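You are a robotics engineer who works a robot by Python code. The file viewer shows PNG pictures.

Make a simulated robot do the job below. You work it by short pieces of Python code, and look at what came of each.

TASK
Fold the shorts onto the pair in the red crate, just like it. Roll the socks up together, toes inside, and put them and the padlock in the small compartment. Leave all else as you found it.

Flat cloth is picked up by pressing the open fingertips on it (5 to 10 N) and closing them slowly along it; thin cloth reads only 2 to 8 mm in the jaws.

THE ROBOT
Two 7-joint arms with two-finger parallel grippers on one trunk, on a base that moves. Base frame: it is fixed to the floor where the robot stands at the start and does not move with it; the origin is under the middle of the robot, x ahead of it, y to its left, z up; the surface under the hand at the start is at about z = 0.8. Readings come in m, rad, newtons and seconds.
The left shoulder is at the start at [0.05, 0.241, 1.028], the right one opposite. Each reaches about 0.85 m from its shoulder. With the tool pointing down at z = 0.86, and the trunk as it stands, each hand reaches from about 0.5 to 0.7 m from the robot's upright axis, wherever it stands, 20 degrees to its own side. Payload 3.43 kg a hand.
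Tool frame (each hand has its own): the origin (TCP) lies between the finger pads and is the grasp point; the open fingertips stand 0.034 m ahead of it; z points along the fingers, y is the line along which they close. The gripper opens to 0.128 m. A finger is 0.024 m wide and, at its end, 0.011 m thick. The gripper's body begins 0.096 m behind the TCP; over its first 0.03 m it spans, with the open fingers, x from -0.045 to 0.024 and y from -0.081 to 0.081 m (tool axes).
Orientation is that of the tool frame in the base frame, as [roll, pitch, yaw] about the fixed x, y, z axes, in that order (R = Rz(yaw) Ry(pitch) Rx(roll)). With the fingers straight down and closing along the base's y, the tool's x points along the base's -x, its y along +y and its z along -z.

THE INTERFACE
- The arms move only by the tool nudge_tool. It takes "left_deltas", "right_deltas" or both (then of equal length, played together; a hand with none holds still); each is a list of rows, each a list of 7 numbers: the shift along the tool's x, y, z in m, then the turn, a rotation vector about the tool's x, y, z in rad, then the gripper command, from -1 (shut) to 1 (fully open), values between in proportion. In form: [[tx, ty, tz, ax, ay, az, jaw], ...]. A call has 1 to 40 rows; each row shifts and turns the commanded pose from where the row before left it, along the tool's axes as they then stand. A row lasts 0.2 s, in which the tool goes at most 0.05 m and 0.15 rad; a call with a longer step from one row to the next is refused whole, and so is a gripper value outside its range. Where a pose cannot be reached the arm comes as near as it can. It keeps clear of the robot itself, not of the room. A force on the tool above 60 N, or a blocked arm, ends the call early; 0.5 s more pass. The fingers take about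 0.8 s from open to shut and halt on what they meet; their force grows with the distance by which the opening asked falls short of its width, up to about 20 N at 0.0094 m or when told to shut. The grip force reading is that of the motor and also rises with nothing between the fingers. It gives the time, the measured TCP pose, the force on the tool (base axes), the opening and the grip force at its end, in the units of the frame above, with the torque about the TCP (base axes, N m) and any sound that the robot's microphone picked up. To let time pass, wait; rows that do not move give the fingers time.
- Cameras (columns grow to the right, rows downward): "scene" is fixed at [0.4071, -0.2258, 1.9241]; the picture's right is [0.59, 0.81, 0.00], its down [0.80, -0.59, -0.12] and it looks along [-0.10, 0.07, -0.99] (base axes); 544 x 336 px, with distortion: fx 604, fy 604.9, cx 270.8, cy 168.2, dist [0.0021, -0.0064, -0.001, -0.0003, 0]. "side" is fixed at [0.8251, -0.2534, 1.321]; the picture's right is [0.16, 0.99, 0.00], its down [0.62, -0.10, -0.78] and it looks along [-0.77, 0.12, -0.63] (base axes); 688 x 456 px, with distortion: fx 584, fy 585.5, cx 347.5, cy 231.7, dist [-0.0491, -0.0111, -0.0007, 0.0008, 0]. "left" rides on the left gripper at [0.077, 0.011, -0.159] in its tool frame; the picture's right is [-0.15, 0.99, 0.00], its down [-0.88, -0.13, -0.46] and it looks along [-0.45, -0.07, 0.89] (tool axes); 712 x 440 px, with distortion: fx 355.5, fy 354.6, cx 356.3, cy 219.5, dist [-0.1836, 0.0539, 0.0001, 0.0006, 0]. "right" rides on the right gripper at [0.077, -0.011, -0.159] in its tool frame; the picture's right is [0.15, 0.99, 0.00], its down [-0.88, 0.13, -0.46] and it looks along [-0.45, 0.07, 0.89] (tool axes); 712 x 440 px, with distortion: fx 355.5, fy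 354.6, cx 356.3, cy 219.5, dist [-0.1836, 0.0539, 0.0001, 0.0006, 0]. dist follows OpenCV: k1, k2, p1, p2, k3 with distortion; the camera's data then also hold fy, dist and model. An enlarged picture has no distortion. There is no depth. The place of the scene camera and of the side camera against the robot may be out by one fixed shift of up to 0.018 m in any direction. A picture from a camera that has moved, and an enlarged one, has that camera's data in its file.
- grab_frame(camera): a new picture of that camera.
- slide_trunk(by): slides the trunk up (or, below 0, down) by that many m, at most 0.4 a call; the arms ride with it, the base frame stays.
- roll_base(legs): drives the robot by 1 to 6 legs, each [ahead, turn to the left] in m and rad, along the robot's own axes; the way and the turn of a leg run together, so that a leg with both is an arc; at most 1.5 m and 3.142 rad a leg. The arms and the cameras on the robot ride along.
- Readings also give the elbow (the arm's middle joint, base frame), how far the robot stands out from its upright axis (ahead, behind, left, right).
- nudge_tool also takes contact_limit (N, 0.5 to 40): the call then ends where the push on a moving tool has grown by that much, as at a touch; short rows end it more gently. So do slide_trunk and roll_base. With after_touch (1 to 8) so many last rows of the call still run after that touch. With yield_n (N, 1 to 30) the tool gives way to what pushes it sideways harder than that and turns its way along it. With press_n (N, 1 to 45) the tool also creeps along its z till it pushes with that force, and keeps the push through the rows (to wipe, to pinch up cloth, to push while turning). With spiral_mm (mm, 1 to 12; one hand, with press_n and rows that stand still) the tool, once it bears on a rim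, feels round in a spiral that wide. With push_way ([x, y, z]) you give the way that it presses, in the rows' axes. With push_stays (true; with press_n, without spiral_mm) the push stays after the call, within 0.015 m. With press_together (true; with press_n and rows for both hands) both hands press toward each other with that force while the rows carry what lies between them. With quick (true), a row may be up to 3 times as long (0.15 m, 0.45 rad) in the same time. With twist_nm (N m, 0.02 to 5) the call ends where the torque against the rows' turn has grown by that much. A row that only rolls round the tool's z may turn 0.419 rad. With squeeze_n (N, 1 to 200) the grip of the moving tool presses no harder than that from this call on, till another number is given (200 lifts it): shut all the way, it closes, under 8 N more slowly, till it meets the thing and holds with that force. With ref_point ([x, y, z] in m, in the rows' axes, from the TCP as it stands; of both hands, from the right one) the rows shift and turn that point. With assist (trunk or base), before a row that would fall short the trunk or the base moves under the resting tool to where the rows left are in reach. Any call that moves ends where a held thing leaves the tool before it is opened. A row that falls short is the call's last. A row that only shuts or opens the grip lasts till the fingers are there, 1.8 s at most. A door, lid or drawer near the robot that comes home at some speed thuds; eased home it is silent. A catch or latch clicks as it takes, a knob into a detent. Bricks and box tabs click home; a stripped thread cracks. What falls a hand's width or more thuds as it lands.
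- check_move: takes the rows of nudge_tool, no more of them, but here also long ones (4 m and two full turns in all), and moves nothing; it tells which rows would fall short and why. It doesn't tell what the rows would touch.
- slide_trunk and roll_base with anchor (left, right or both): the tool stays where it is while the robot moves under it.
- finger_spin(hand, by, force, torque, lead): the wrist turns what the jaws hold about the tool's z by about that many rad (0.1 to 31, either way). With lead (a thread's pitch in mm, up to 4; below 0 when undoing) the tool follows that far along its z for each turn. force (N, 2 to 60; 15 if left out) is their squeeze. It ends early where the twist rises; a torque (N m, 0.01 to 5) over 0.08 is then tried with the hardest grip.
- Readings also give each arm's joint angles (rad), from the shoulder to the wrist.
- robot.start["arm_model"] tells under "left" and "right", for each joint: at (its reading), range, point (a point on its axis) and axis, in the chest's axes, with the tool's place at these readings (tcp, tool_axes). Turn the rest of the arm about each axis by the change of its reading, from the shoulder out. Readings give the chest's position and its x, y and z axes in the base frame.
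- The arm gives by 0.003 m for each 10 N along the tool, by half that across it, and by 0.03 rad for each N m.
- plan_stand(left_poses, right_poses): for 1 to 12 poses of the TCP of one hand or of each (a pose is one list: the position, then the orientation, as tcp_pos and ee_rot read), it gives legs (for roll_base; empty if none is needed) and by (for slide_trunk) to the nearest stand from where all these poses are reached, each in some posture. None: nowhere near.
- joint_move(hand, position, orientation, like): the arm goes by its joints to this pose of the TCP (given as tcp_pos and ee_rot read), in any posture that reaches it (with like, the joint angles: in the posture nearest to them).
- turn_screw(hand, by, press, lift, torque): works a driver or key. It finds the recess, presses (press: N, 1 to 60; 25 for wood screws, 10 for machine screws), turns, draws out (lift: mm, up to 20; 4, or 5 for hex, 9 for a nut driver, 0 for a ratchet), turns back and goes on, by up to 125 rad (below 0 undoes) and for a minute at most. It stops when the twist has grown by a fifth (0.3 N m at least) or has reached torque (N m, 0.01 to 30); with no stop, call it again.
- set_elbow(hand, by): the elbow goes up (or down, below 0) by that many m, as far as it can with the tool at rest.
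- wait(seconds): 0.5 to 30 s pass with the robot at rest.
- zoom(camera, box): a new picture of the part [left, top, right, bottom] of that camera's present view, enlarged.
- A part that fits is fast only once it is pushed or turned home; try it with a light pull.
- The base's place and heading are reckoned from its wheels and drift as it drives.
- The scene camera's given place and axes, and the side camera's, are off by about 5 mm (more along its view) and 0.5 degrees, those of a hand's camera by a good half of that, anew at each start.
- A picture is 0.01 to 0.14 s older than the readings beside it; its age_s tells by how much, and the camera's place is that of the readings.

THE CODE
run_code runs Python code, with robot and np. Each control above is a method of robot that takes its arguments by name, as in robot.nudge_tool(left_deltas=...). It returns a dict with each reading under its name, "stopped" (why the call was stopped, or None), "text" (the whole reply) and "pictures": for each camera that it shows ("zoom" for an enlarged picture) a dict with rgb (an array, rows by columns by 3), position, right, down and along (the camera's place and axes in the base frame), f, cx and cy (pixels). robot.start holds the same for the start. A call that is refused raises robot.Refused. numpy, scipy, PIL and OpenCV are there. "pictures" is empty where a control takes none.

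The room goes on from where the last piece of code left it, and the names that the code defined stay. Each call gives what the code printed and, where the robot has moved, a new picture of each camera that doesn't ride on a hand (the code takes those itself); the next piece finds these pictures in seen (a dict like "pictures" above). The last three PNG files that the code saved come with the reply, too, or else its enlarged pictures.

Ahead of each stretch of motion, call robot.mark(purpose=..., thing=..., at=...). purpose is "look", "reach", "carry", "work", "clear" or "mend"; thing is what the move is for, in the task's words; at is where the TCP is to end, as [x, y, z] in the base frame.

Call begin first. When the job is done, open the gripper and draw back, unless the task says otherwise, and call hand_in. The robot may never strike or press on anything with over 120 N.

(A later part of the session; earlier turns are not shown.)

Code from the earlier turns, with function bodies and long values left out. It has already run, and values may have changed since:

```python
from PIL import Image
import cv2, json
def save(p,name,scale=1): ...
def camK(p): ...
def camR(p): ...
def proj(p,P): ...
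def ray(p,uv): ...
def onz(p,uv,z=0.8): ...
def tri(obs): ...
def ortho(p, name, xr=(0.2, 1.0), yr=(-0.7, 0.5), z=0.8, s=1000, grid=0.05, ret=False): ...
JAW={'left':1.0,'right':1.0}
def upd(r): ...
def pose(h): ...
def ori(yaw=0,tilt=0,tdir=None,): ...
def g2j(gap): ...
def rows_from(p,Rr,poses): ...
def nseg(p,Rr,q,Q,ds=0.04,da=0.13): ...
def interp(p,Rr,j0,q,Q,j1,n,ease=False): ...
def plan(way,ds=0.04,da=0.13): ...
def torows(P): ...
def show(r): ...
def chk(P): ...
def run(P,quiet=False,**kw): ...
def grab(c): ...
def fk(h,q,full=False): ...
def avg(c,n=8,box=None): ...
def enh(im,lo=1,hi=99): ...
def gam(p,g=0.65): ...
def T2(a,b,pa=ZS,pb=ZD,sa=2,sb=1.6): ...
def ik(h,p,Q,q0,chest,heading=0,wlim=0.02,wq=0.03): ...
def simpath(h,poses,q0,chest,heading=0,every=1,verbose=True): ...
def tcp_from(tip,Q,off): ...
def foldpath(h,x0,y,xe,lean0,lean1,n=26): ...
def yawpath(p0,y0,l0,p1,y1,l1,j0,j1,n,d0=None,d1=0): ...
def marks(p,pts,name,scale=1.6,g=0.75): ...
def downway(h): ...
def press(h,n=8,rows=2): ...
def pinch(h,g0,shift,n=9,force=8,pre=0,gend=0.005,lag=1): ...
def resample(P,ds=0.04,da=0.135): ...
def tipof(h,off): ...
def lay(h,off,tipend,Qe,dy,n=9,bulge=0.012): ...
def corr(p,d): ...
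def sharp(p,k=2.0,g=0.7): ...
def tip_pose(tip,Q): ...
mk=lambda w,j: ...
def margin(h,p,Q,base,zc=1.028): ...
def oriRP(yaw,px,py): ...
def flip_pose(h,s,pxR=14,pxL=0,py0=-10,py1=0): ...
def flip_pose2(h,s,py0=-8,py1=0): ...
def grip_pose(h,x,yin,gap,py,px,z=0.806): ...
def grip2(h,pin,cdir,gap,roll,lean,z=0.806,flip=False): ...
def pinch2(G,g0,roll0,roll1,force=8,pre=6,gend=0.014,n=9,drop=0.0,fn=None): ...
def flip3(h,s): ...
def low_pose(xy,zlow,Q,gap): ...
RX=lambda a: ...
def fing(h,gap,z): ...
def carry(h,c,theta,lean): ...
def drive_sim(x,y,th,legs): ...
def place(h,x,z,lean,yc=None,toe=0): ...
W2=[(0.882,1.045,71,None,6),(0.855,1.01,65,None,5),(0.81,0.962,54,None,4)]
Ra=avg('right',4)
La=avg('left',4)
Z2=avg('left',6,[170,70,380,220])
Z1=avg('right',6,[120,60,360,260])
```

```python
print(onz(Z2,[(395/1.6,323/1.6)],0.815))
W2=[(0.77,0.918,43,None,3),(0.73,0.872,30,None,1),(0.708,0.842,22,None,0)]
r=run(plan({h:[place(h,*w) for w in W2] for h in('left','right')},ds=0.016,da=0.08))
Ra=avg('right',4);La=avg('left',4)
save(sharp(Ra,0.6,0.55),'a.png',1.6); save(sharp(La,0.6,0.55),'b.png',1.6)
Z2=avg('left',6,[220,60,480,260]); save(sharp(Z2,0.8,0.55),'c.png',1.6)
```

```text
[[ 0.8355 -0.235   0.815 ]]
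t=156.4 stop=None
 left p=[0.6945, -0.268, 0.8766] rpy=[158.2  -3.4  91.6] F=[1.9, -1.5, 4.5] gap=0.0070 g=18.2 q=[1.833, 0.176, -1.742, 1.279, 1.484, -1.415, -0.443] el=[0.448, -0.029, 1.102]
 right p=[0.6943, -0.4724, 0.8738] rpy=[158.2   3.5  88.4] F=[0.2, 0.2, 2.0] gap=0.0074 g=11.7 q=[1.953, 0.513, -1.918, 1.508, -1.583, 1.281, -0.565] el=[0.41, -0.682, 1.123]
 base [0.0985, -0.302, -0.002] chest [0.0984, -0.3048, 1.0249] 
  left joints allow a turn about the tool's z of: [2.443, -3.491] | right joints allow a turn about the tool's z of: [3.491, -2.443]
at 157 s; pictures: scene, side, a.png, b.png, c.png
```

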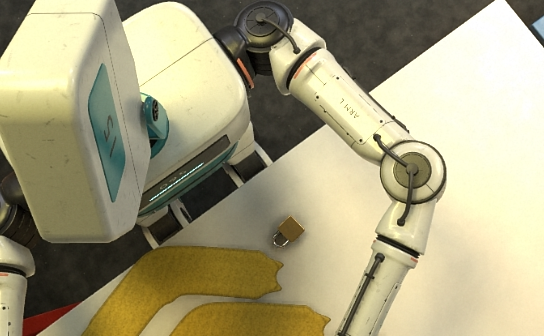

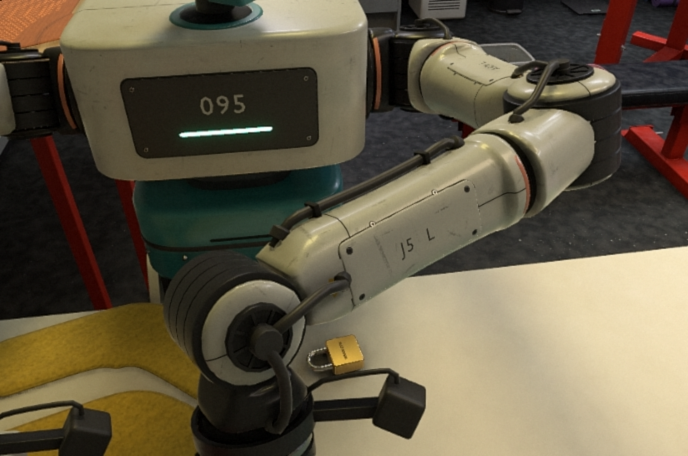

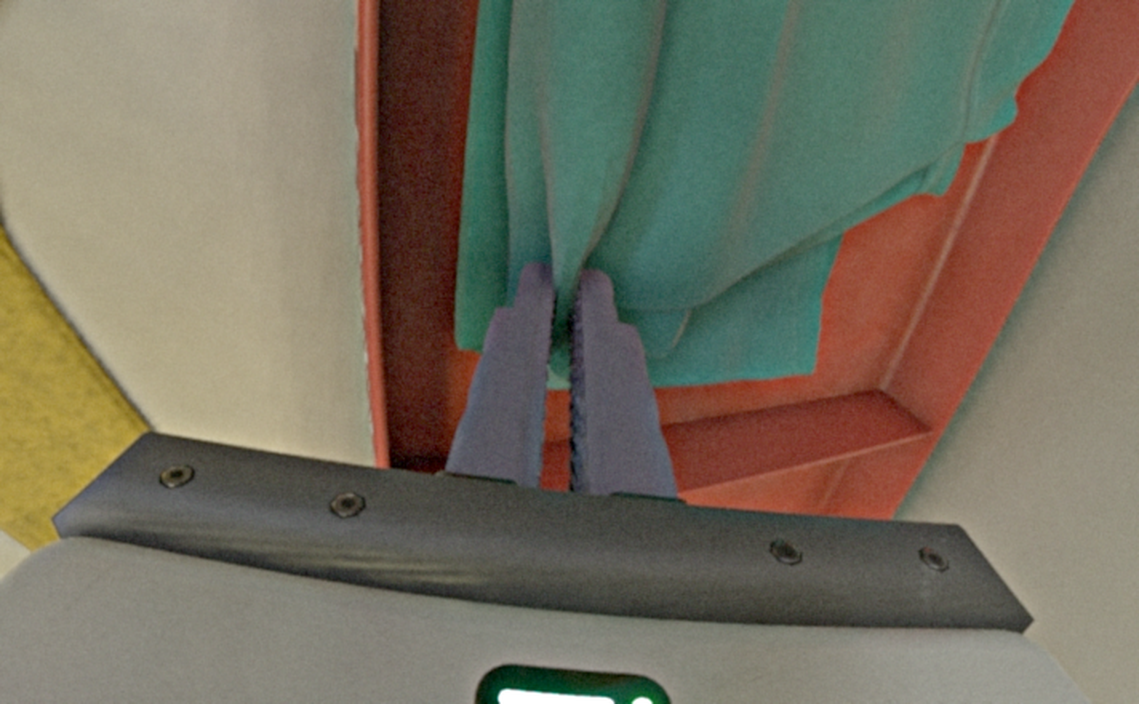

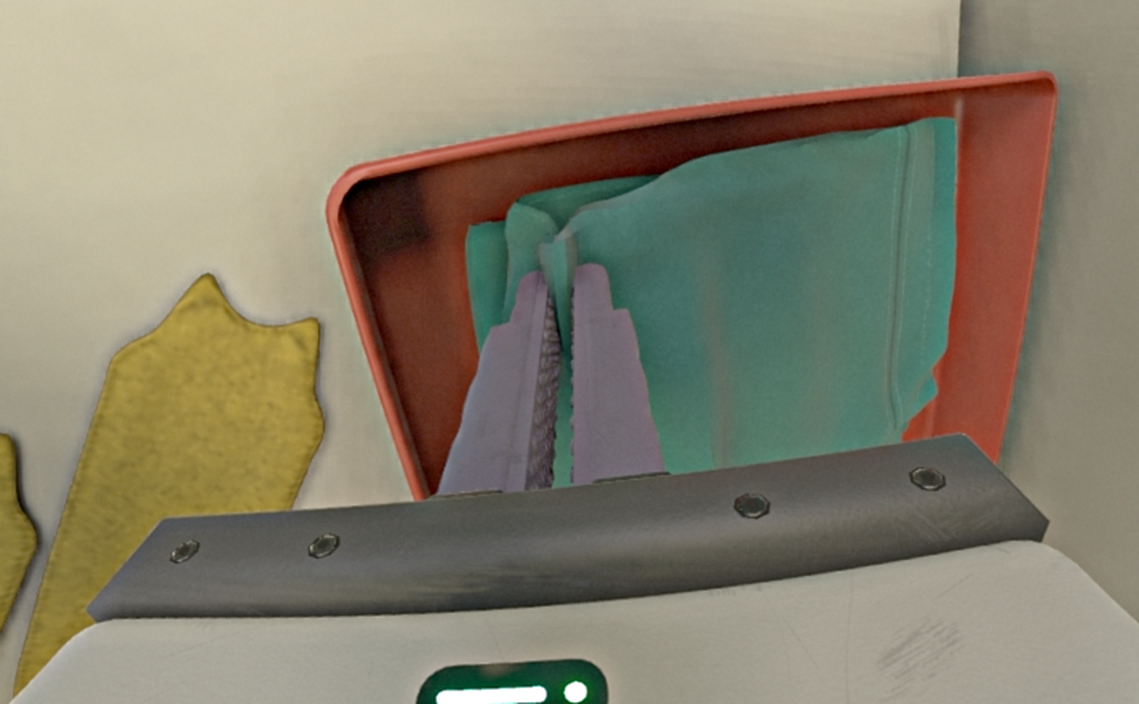

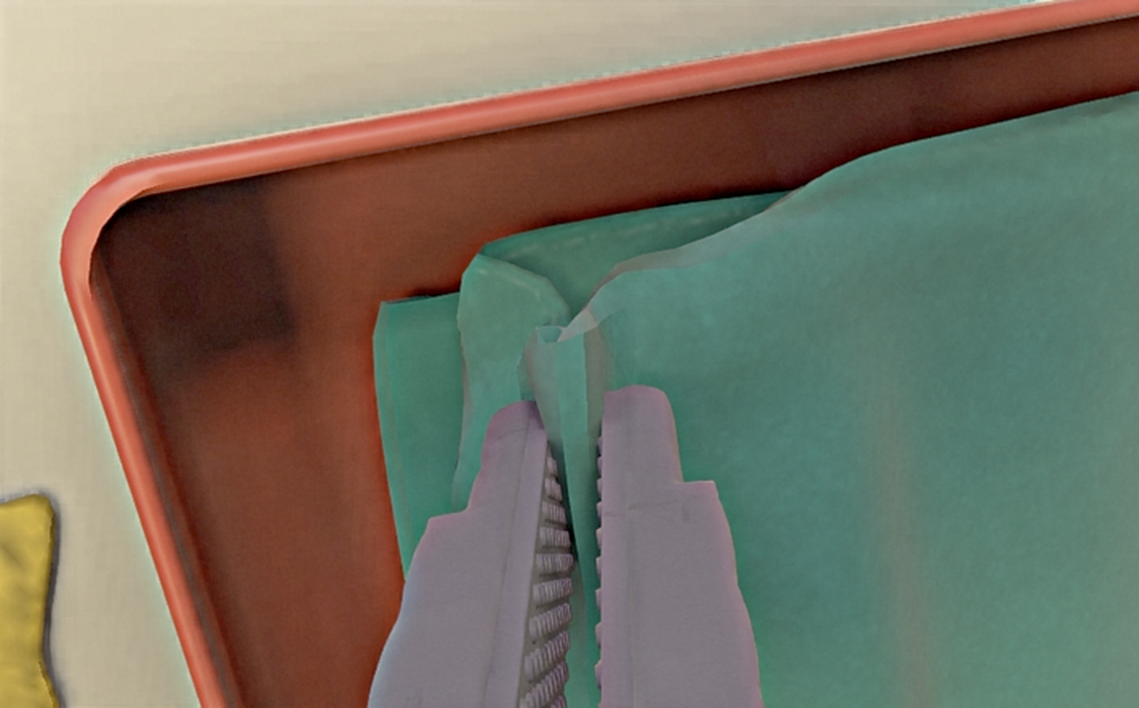

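```python
print(onz(La,[(955/1.6,118/1.6),(467/1.6,226/1.6),(512/1.6,203/1.6)],0.825),onz(Ra,[(815/1.6,373/1.6),(456/1.6,349/1.6),(948/1.6,192/1.6)],0.815))
def placej(h,x,z,lean,gap):
    p,Q,_=place(h,x,z,lean); return p,Q,(g2j(gap) if gap else -1)
r=run(plan({h:[placej(h,0.700,0.853,17,0),placej(h,0.686,0.849,8,0)] for h in('left','right')},ds=0.008,da=0.06))
robot.mark(purpose='clear',thing='the folded shorts',at=[0.68,-0.475,0.98])
W=[(0.686,0.849,8,0.028),(0.676,0.849,3,0.028),(0.676,0.885,3,0.028),(0.68,0.96,15,0.04)]
P=plan({h:[placej(h,*w) for w in W] for h in('left','right')},ds=0.015,da=0.08)
r=run(P)
Ra=avg('right',4);La=avg('left',4)
save(sharp(Ra,0.6,0.55),'a.png',1.6); save(sharp(La,0.6,0.55),'b.png',1.6)
```

```text
[[ 0.9492 -0.2238  0.825 ]
 [ 0.6793 -0.2348  0.825 ]
 [ 0.6975 -0.23    0.825 ]] [[ 0.8887 -0.5434  0.815 ]
 [ 0.6721 -0.5083  0.815 ]
 [ 0.9426 -0.4257  0.815 ]]
t=158.7 stop=None
 left p=[0.6814, -0.2666, 0.8803] rpy=[171.9  -4.4  90.7] F=[0.8, -0.4, 1.4] gap=0.0070 g=18.2 q=[1.808, 0.08, -1.698, 1.011, 1.669, -1.583, -0.649] el=[0.451, -0.059, 1.097]
 right p=[0.6815, -0.4729, 0.8819] rpy=[171.9   4.1  89.5] F=[2.3, 1.3, -0.5] gap=0.0074 g=11.9 q=[1.922, 0.422, -1.871, 1.267, -1.374, 1.48, -0.768] el=[0.424, -0.656, 1.121]
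 base [0.0985, -0.302, -0.002] chest [0.0987, -0.3048, 1.0266] 
  left joints allow a turn about the tool's z of: [2.269, -3.665] | right joints allow a turn about the tool's z of: [4.014, -2.094]
t=162.0 stop=None
 left p=[0.6717, -0.2673, 0.9923] rpy=[165.2  -3.6  91.1] F=[3.2, -1.0, -1.7] gap=0.0410 g=0.1 q=[2.004, 0.103, -1.635, 1.051, 1.705, -1.67, -0.625] el=[0.431, -0.051, 1.154]
 right p=[0.6721, -0.4723, 0.993] rpy=[165.3   3.9  89. ] F=[1.1, 0.5, -0.1] gap=0.0403 g=0.0 q=[2.119, 0.44, -1.82, 1.292, -1.333, 1.581, -0.757] el=[0.398, -0.66, 1.171]
 base [0.0985, -0.302, -0.002] chest [0.0987, -0.3048, 1.0252] 
  left joints allow a turn about the tool's z of: [2.269, -3.665] | right joints allow a turn about the tool's z of: [4.014, -2.269]
at 162 s; pictures: scene, side, a.png, b.png
```

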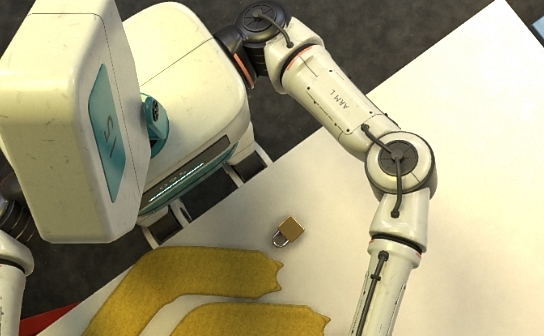

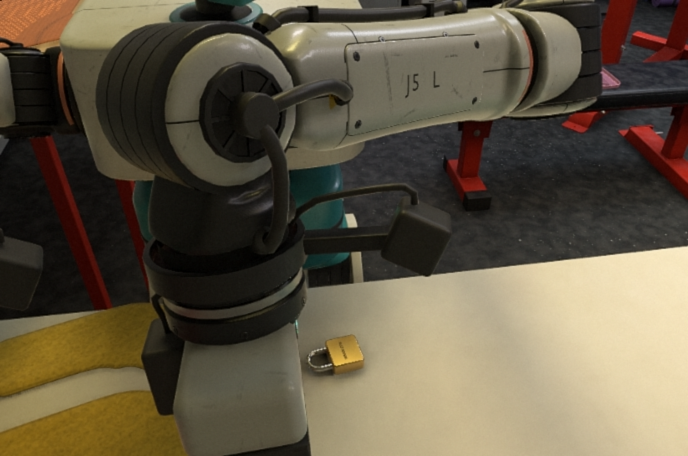

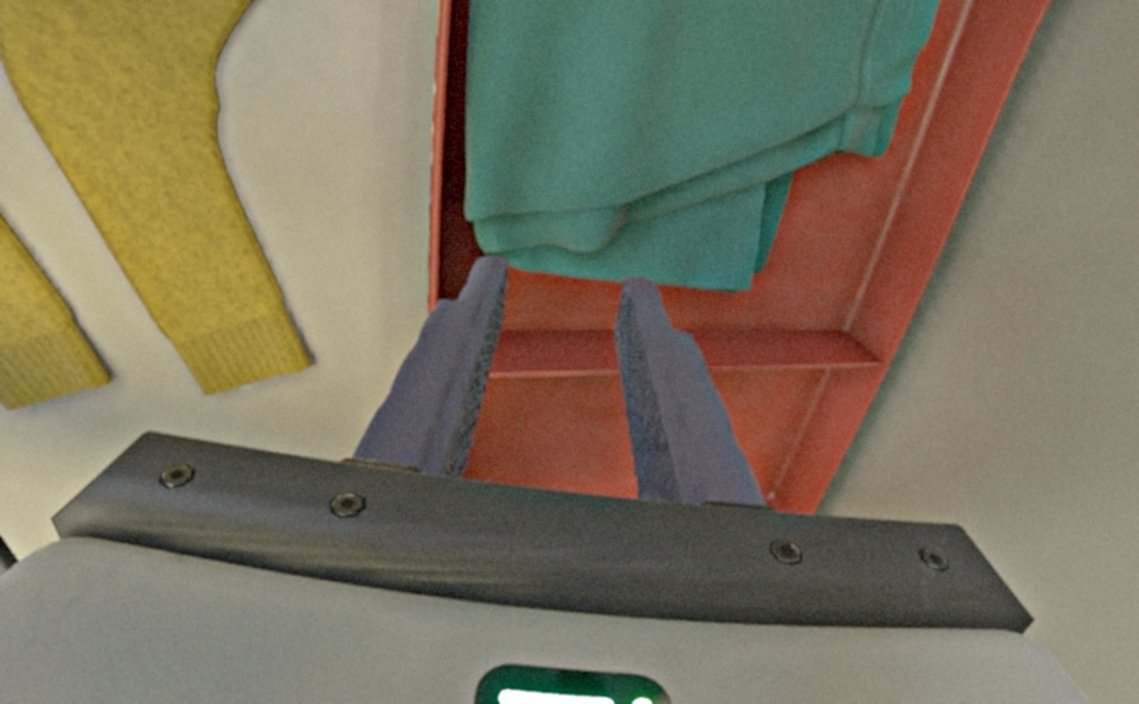

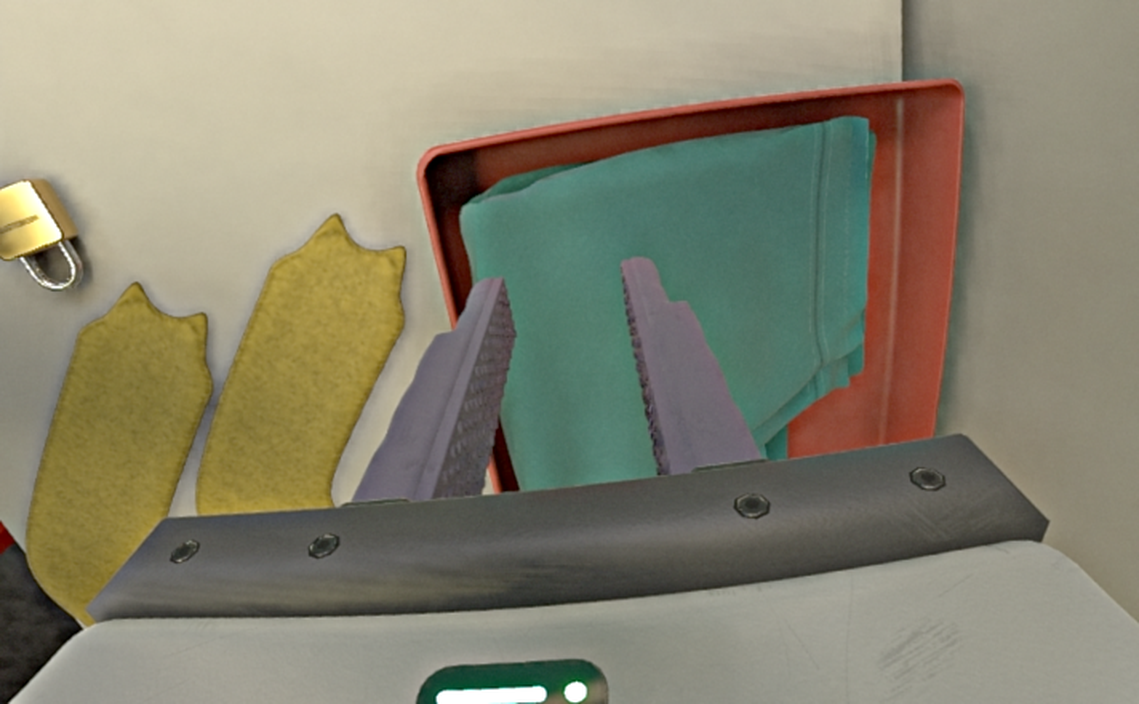

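```python
Ra=avg('right',8);La=avg('left',8)
MODEL=np.array([(0.670,-0.515),(0.678,-0.243),(0.948,-0.243),(0.942,-0.436),(0.87,-0.455),(0.868,-0.533),(0.852,-0.548),(0.69,-0.53)])+0.006
def ortho_ov(p,name,z):
    xr=(0.6,1.02);yr=(-0.62,-0.18);s=2000
    ortho(sharp(p,0.8,0.55),name,xr=xr,yr=yr,z=z,s=s)
    im=np.array(Image.open(name)); pts=np.stack([(MODEL[:,1]-yr[0])*s,(MODEL[:,0]-xr[0])*s],1).astype(np.int32)
    cv2.polylines(im,[pts],True,(255,255,0),1); Image.fromarray(im).save(name)
ortho_ov(Ra,'a.png',0.822); ortho_ov(La,'b.png',0.825)
s=1.6
print(tri([(La,(862/s,345/s)),(Ra,(910/s,90/s))]),tri([(La,(822/s,368/s)),(Ra,(857/s,106/s))]),tri([(La,(848/s,386/s)),(Ra,(877/s,155/s))]))
```

```text
(array([ 0.907 , -0.3778,  0.8535]), [[-0.2, -0.0], [0.3, 0.1]]) (array([ 0.8818, -0.3946,  0.8413]), [[-0.3, -0.0], [0.4, 0.2]]) (array([ 0.9145, -0.4218,  0.835 ]), [[1.1, 0.3], [-1.1, -0.5]])
at 162 s; pictures: a.png, b.png
```

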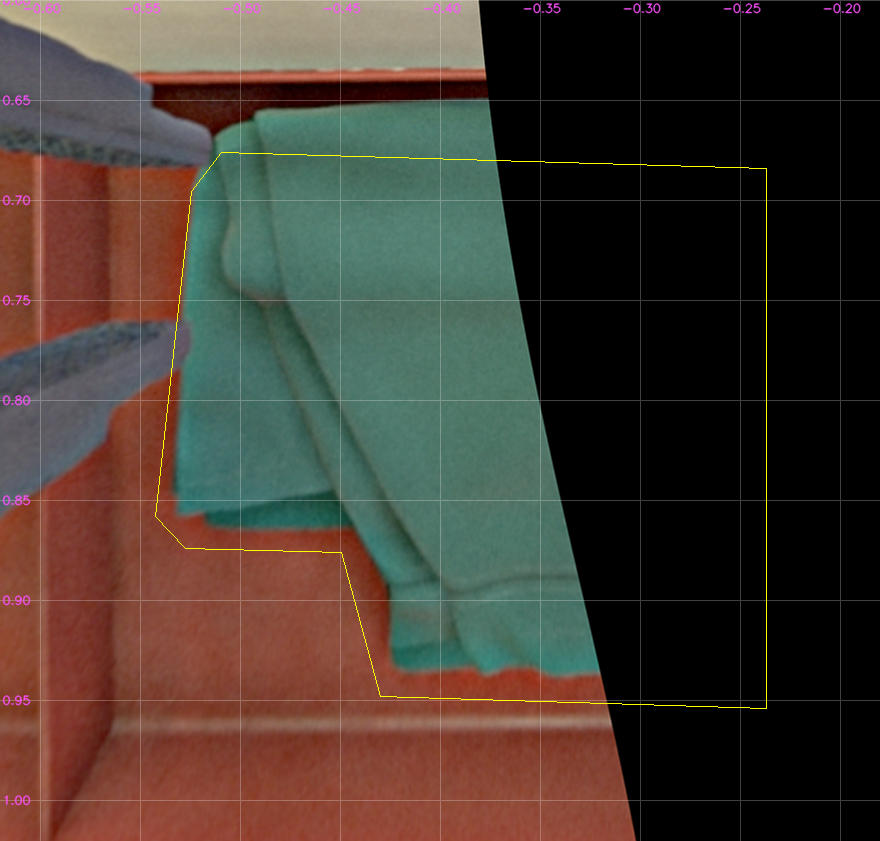

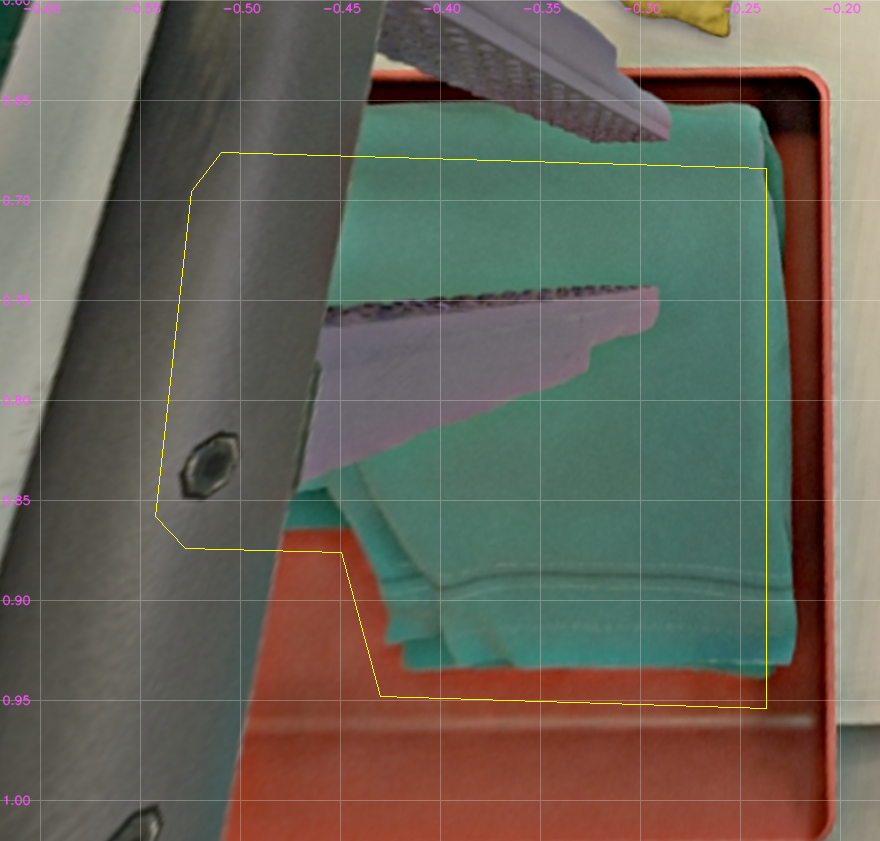

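```python
Z2=avg('left',6,[250,40,620,320]); save(sharp(Z2,0.8,0.55),'b.png',1.6)
Z1=avg('right',6,[260,0,620,220]); save(sharp(Z1,0.8,0.55),'a.png',1.6)
Zl=avg('left',6,[0,100,280,400]); ortho(sharp(Zl,0.5,0.7),'c.png',xr=(0.27,0.66),yr=(-0.55,-0.15),z=0.803,s=2200)
```

```text
at 162 s; pictures: b.png, a.png, c.png
```

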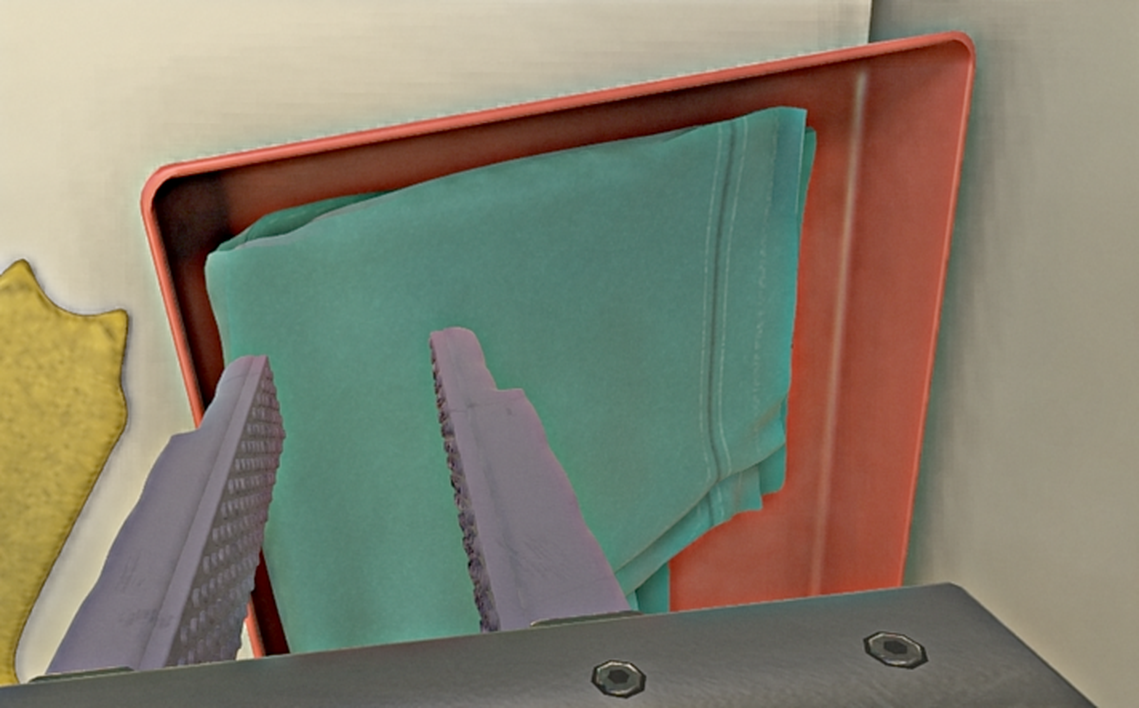

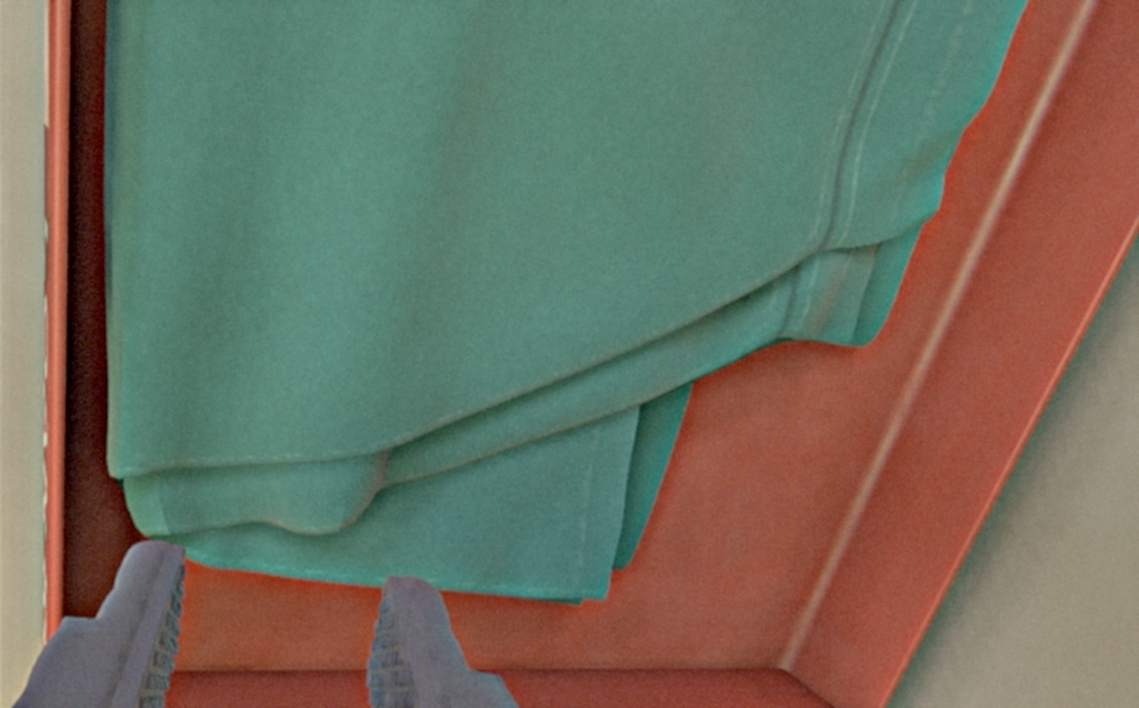

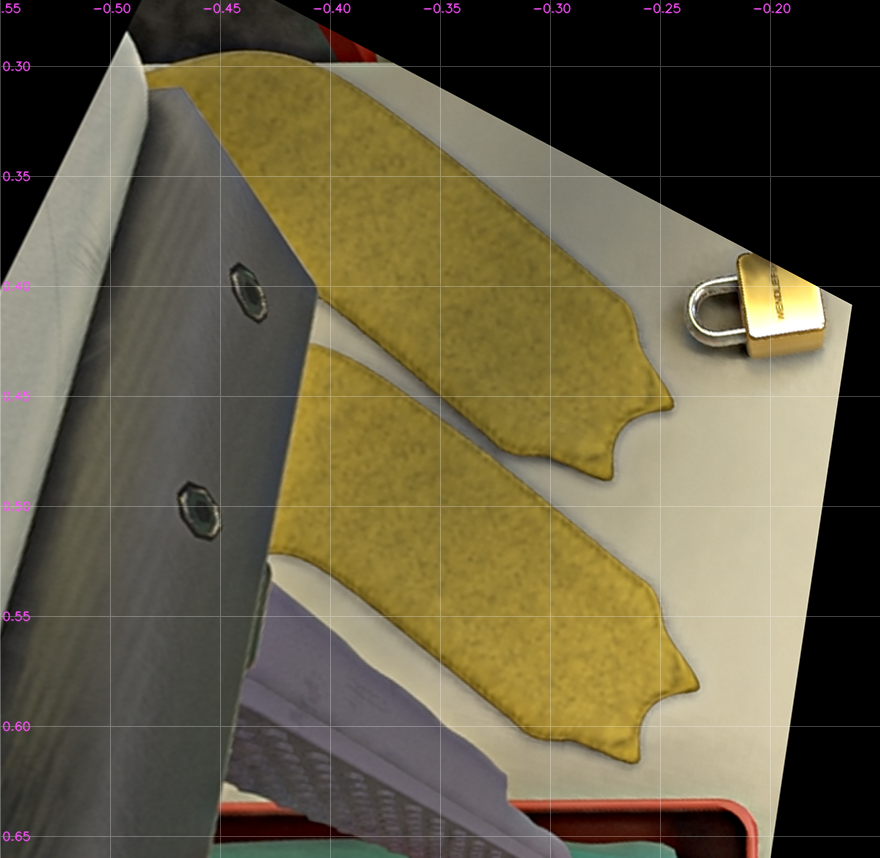

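```python
GS=0.042
uF=np.array([np.cos(np.radians(51)),np.sin(np.radians(51))]); uL=np.array([0.295,-0.955])
toeN=np.array([0.465,-0.267]); cuffN=np.array([0.3875,-0.6275])
SL=dict(h='left',pin=tuple(toeN-uF*0.052),cdir=51,lean=0,z=0.804)
SR=dict(h='right',pin=tuple(cuffN-uL*0.052),cdir=-72.8,lean=0,z=0.804)
pLg,QLg=grip2(gap=GS,roll=0,**SL); pRg,QRg=grip2(gap=GS,roll=0,**SR)
print(pLg,pRg,QLg.apply([1,0,0]),QRg.apply([1,0,0]))
Pa=plan({'left':[(pLg+[0.05,0,0.10],QLg,g2j(GS)),(pLg+[0,0,0.03],QLg,None)],'right':[(pRg+[0.05,0.015,0.10],QRg,g2j(GS)),(pRg+[0,0,0.03],QRg,None)]},ds=0.035,da=0.12)
Pb={'left':Pa['left']+[(pLg,QLg,0),(pLg+[0.13,0,0.03],QLg,0)],'right':Pa['right']+[(pRg,QRg,0),(pRg+[0.135,0.01,0.03],QRg,0)]}
c=chk(Pb)
if 'every row' in c['text']:
    robot.mark(purpose='reach',thing='the socks (near sock, toe and cuff)',at=pLg.round(3).tolist())
    r=run(Pa)
    Ra=avg('right',3);La=avg('left',3)
    marks(Ra,fing('right',GS,0.803),'r.png',1.5); marks(La,fing('left',GS,0.803),'l.png',1.5)
```

```text
[ 0.4455 -0.2911  0.838 ] [ 0.3784 -0.5979  0.838 ] [-0.7771  0.6293  0.    ] [0.9553 0.2957 0.    ]
check: every row is in reach
t=165.3 stop=None
 left p=[0.4449, -0.2899, 0.868] rpy=[179.8  -0.1 141. ] F=[1.5, 1.1, -0.6] gap=0.0410 g=0.0 q=[1.948, 0.297, -1.686, 1.925, 1.908, -1.452, 0.908] el=[0.431, 0.008, 1.134]
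 right p=[0.3778, -0.5975, 0.867] rpy=[179.9  -0.3  17.3] F=[1.0, 0.2, -0.3] gap=0.0403 g=0.0 q=[2.323, 1.377, -2.019, 2.443, -1.265, 1.651, 0.745] el=[0.211, -0.847, 1.072]
 base [0.0985, -0.302, -0.002] chest [0.0987, -0.3048, 1.0251] 
  left joints allow a turn about the tool's z of: [3.84, -2.793] | right joints allow a turn about the tool's z of: [2.269, -3.665]
at 165 s; pictures: scene, side, r.png, l.png
```

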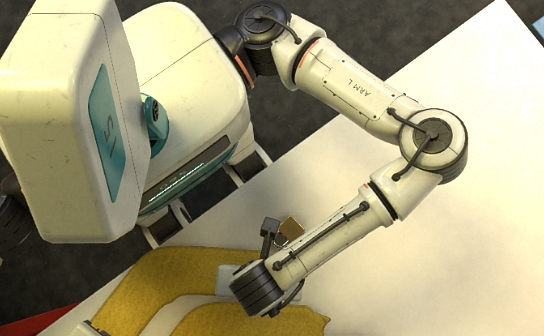

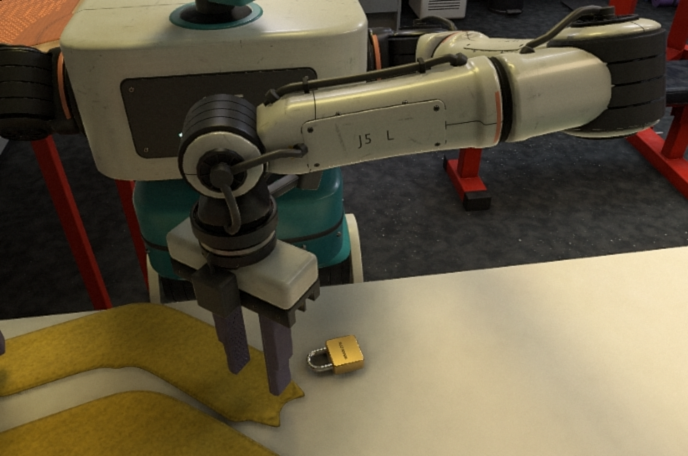

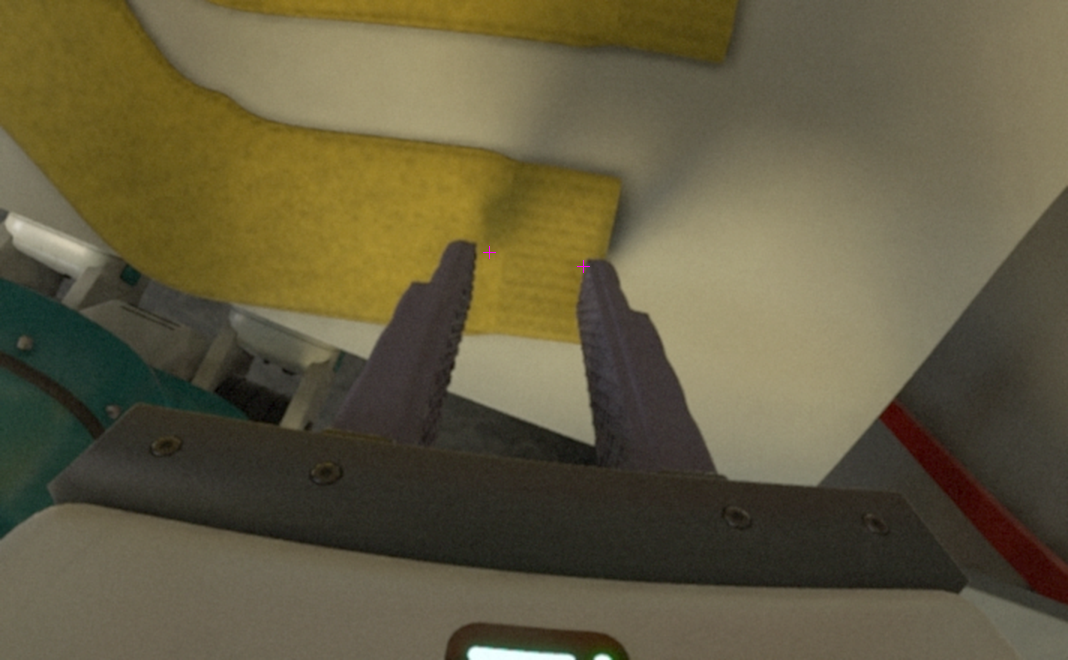

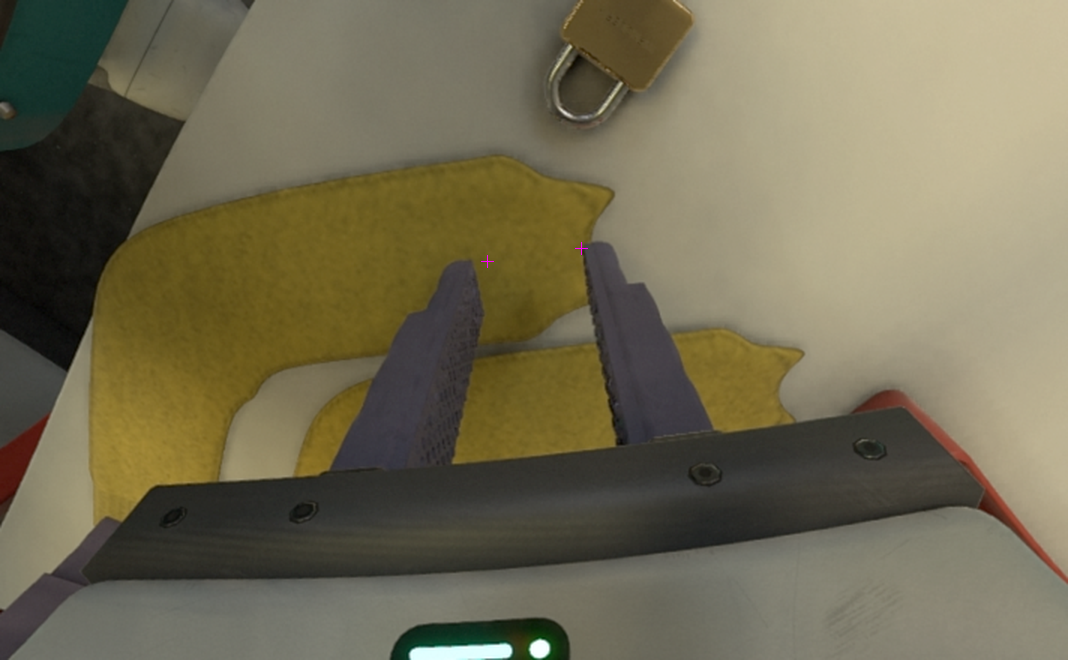

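```python
print('spikes',onz(La,[(614/1.5,190/1.5),(804/1.5,353/1.5)],0.803),'cuffs',onz(Ra,[(620/1.5,179/1.5),(724/1.5,62/1.5)],0.803))
SL['pin']=tuple(toeN-uF*0.060)
pLg,QLg=grip2(gap=GS,roll=0,**SL)
r=run(plan({'left':[(pLg+[0,0,0.005],QLg,None)],'right':[(pRg+[0,0,0.005],QRg,None)]},ds=0.012),quiet=True)
def pinch_rows(G,g0,gend=0.014,n=6,pre=6,roll0=0,roll1=0):
    gaps=np.linspace(g0,gend,n+1)
    ps=[grip2(gap=g,roll=roll0+(roll1-roll0)*i/n,**G) for i,g in enumerate(gaps)]
    mv=[r_[:6] for r_ in rows_from(*ps[0],[(p,Q,0) for p,Q in ps[1:]])]; z6=[0.]*6
    return [z6+[g2j(g0)]]*pre+[list(m)+[g2j(g)] for m,g in zip([z6]+mv+[z6]*2,list(gaps[1:])+[0]*3)]
r=upd(robot.nudge_tool(left_deltas=pinch_rows(SL,GS),right_deltas=pinch_rows(SR,GS),press_n=7)); JAW['left']=JAW['right']=-1; show(r)
save(gam(avg('right',3,[220,70,500,310])),'r.png',1.5)
save(gam(avg('left',3,[220,70,500,310])),'l.png',1.5)
```

```text
spikes [[ 0.4503 -0.2455  0.803 ]
 [ 0.5803 -0.2345  0.803 ]] cuffs [[ 0.4253 -0.6138  0.803 ]
 [ 0.486  -0.6283  0.803 ]]
t=170.0 stop=None
 left p=[0.4325, -0.3079, 0.8362] rpy=[180.    0.4 140.8] F=[1.3, 2.7, 6.1] gap=0.0041 g=19.9 q=[1.892, 0.236, -1.717, 1.946, 1.834, -1.393, 0.979] el=[0.44, -0.01, 1.119]
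 right p=[0.3751, -0.5848, 0.8366] rpy=[179.6  -0.1  17.2] F=[0.7, -0.4, 5.8] gap=0.0061 g=2.3 q=[2.227, 1.34, -2.049, 2.487, -1.36, 1.564, 0.81] el=[0.224, -0.844, 1.071]
 base [0.0985, -0.302, -0.002] chest [0.0982, -0.3046, 1.025] 
  left joints allow a turn about the tool's z of: [4.014, -2.618] | right joints allow a turn about the tool's z of: [2.094, -3.665]
at 170 s; pictures: scene, side, r.png, l.png
```

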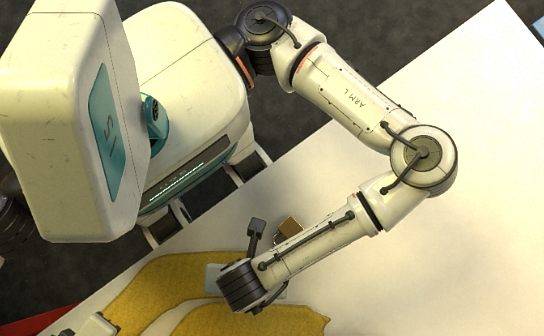

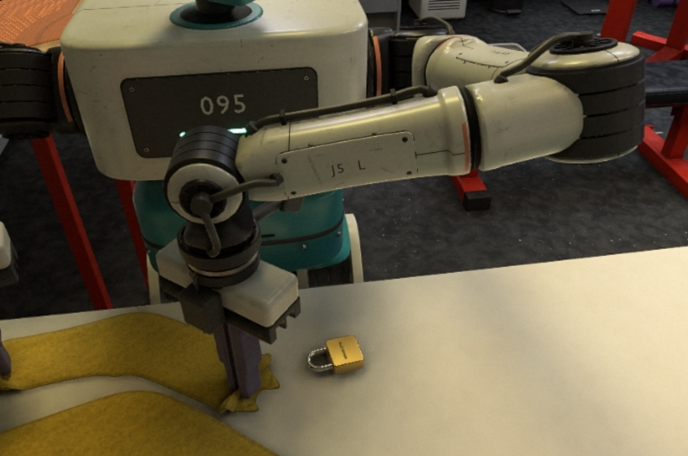

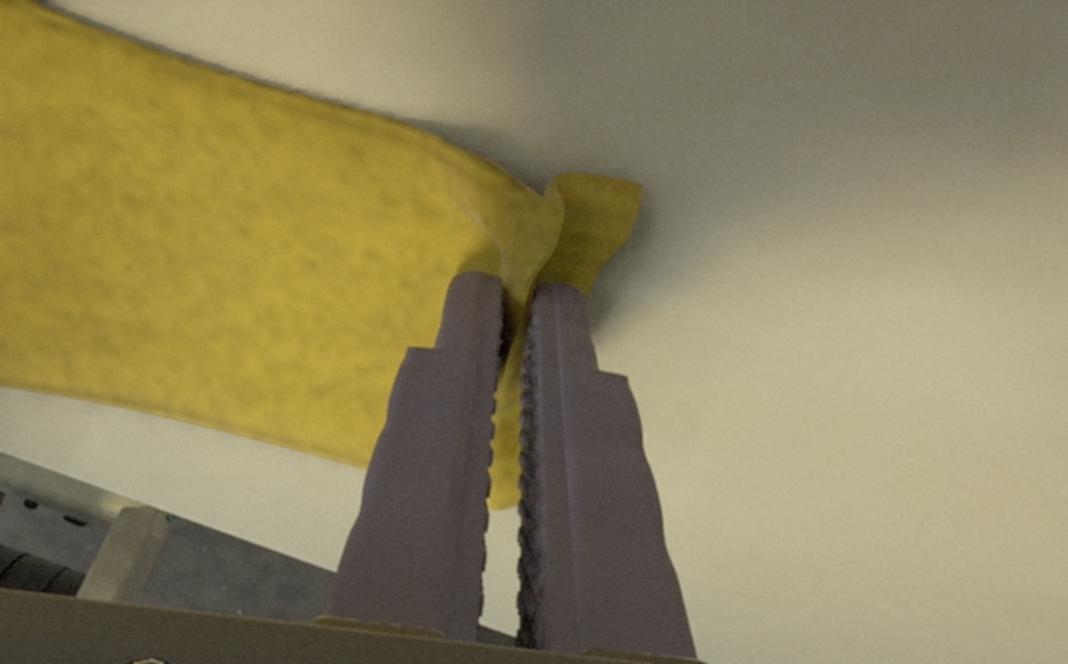

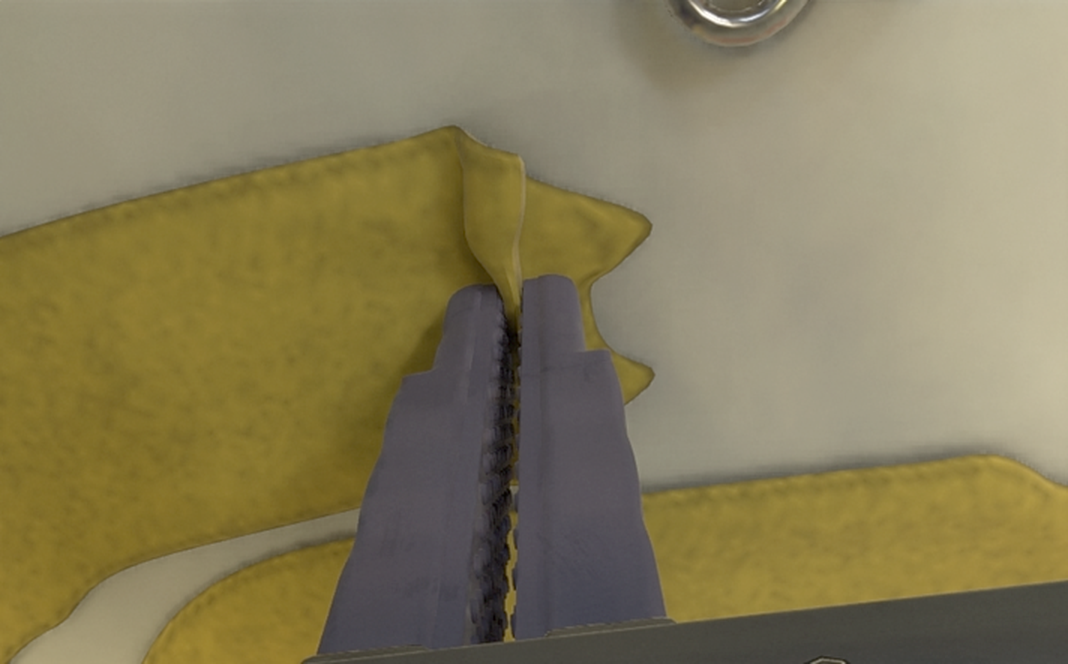

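```python
pL,QL=pose('left');pR,QR=pose('right')
dL=np.array([0.130,0.011,0]);dR=np.array([0.136,0.011,0])
W=[(0.12,0.04),(0.45,0.085),(0.75,0.07),(0.97,0.03),(1.0,0.012)]
robot.mark(purpose='carry',thing='the socks (near sock onto the far one)',at=(pL+dL).round(3).tolist())
r=run(plan({'left':[(pL+dL*a+[0,0,b],QL,-1) for a,b in W],'right':[(pR+dR*a+[0,0,b],QR,-1) for a,b in W]},ds=0.02))
Ra=avg('right',3);La=avg('left',3)
save(sharp(Ra,0.6,0.7),'r.png',1.5); save(sharp(La,0.6,0.7),'l.png',1.5)
```

```text
t=173.3 stop=None
 left p=[0.5621, -0.2967, 0.844] rpy=[-179.9    0.3  140.7] F=[0.6, -1.0, 0.1] gap=0.0040 g=20.0 q=[1.813, 0.211, -1.721, 1.484, 1.815, -1.491, 0.56] el=[0.448, -0.018, 1.098]
 right p=[0.5103, -0.5735, 0.8452] rpy=[179.8   0.2  17.2] F=[0.2, -0.3, 0.6] gap=0.0059 g=2.0 q=[2.077, 0.998, -2.009, 1.983, -1.328, 1.47, 0.611] el=[0.313, -0.797, 1.108]
 base [0.0985, -0.302, -0.002] chest [0.0985, -0.3048, 1.0266] 
  left joints allow a turn about the tool's z of: [3.491, -2.967] | right joints allow a turn about the tool's z of: [2.443, -3.491]
at 174 s; pictures: scene, side, r.png, l.png
```

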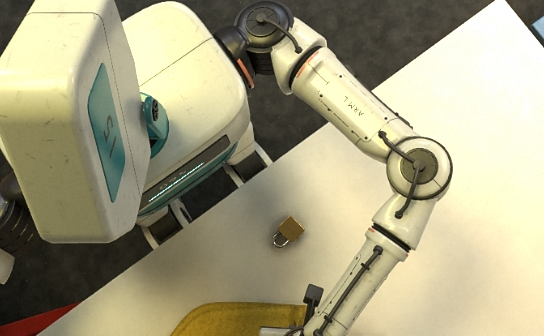

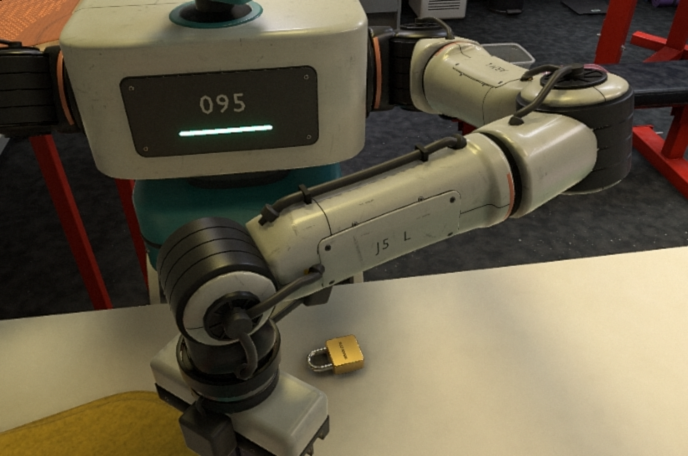

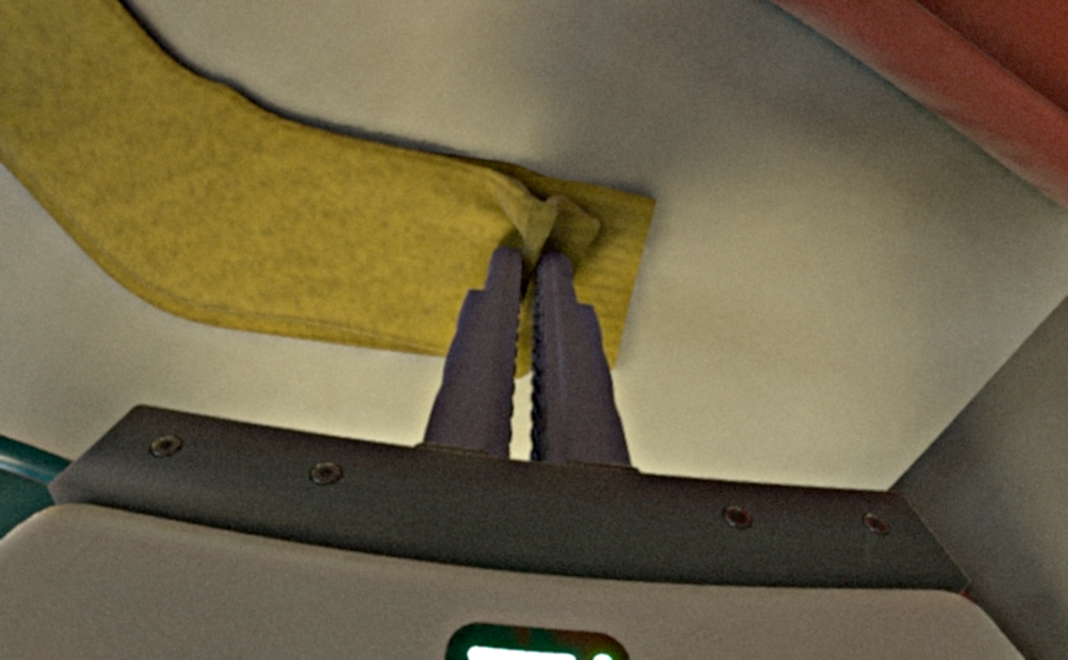

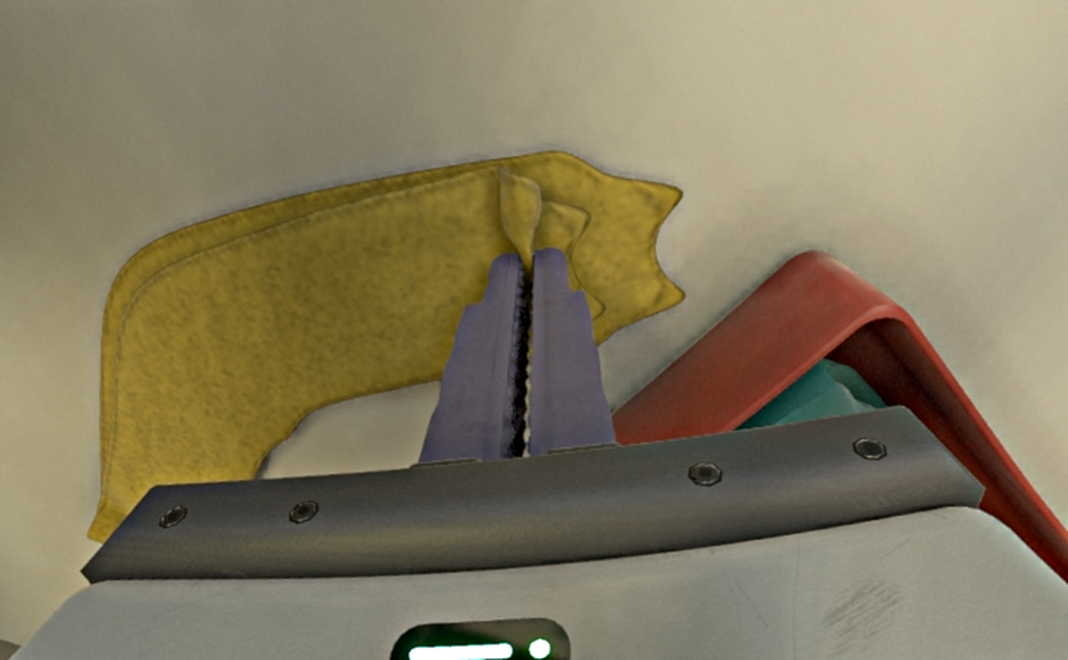

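```python
pL,QL=pose('left');pR,QR=pose('right')
pL[2]=0.8392;pR[2]=0.8392
u3=lambda u:np.array([u[0],u[1],0])
gaps=[0,0.012,0.019,0.026,0.033,0.040,0.040]; sh=[0,0,0.003,0.0065,0.010,0.0135,0.017]
P={'left':[(pL+u3(uF)*s_,QL,g2j(g)) for g,s_ in zip(gaps,sh)],'right':[(pR+u3(uL)*s_,QR,g2j(g)) for g,s_ in zip(gaps,sh)]}
r=run(P,quiet=True)
robot.mark(purpose='clear',thing='the socks',at=(pL+[-0.02,0.06,0.12]).round(3).tolist())
pL,QL=pose('left');pR,QR=pose('right')
r=run(plan({'left':[(pL+[0,0,0.03],QL,None),(pL+[-0.03,0.12,0.16],QL,g2j(0.06))],'right':[(pR+[0,0,0.03],QR,None),(pR+[0.02,0.10,0.12],ori(-185),g2j(0.042))]},ds=0.035))
Ra=avg('right',3);La=avg('left',3)
save(sharp(Ra,0.6,0.7),'r.png',1.5)
Zs=avg('side',4,[0,300,400,456]); save(sharp(Zs,0.6,0.7),'a.png',1.6)
ortho(sharp(Ra,0.6,0.7),'b.png',xr=(0.35,0.7),yr=(-0.7,-0.18),z=0.804,s=2000)
```

```text
t=177.7 stop=None
 left p=[0.5424, -0.164, 0.9995] rpy=[-179.7    0.1  140.8] F=[1.8, -0.4, -1.5] gap=0.0598 g=0.0 q=[2.068, 0.559, -1.583, 1.585, 2.007, -1.806, 0.393] el=[0.389, 0.084, 1.156]
 right p=[0.5353, -0.4896, 0.9593] rpy=[179.8   0.1  -5.2] F=[0.3, 0.3, -1.1] gap=0.0403 g=0.0 q=[2.241, 0.677, -1.915, 1.73, -1.054, 1.599, 1.059] el=[0.351, -0.726, 1.178]
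 base [0.0985, -0.302, -0.002] chest [0.0988, -0.305, 1.0262] 
  left joints allow a turn about the tool's z of: [3.491, -2.967] | right joints allow a turn about the tool's z of: [2.269, -4.189]
at 178 s; pictures: scene, side, r.png, a.png, b.png
```

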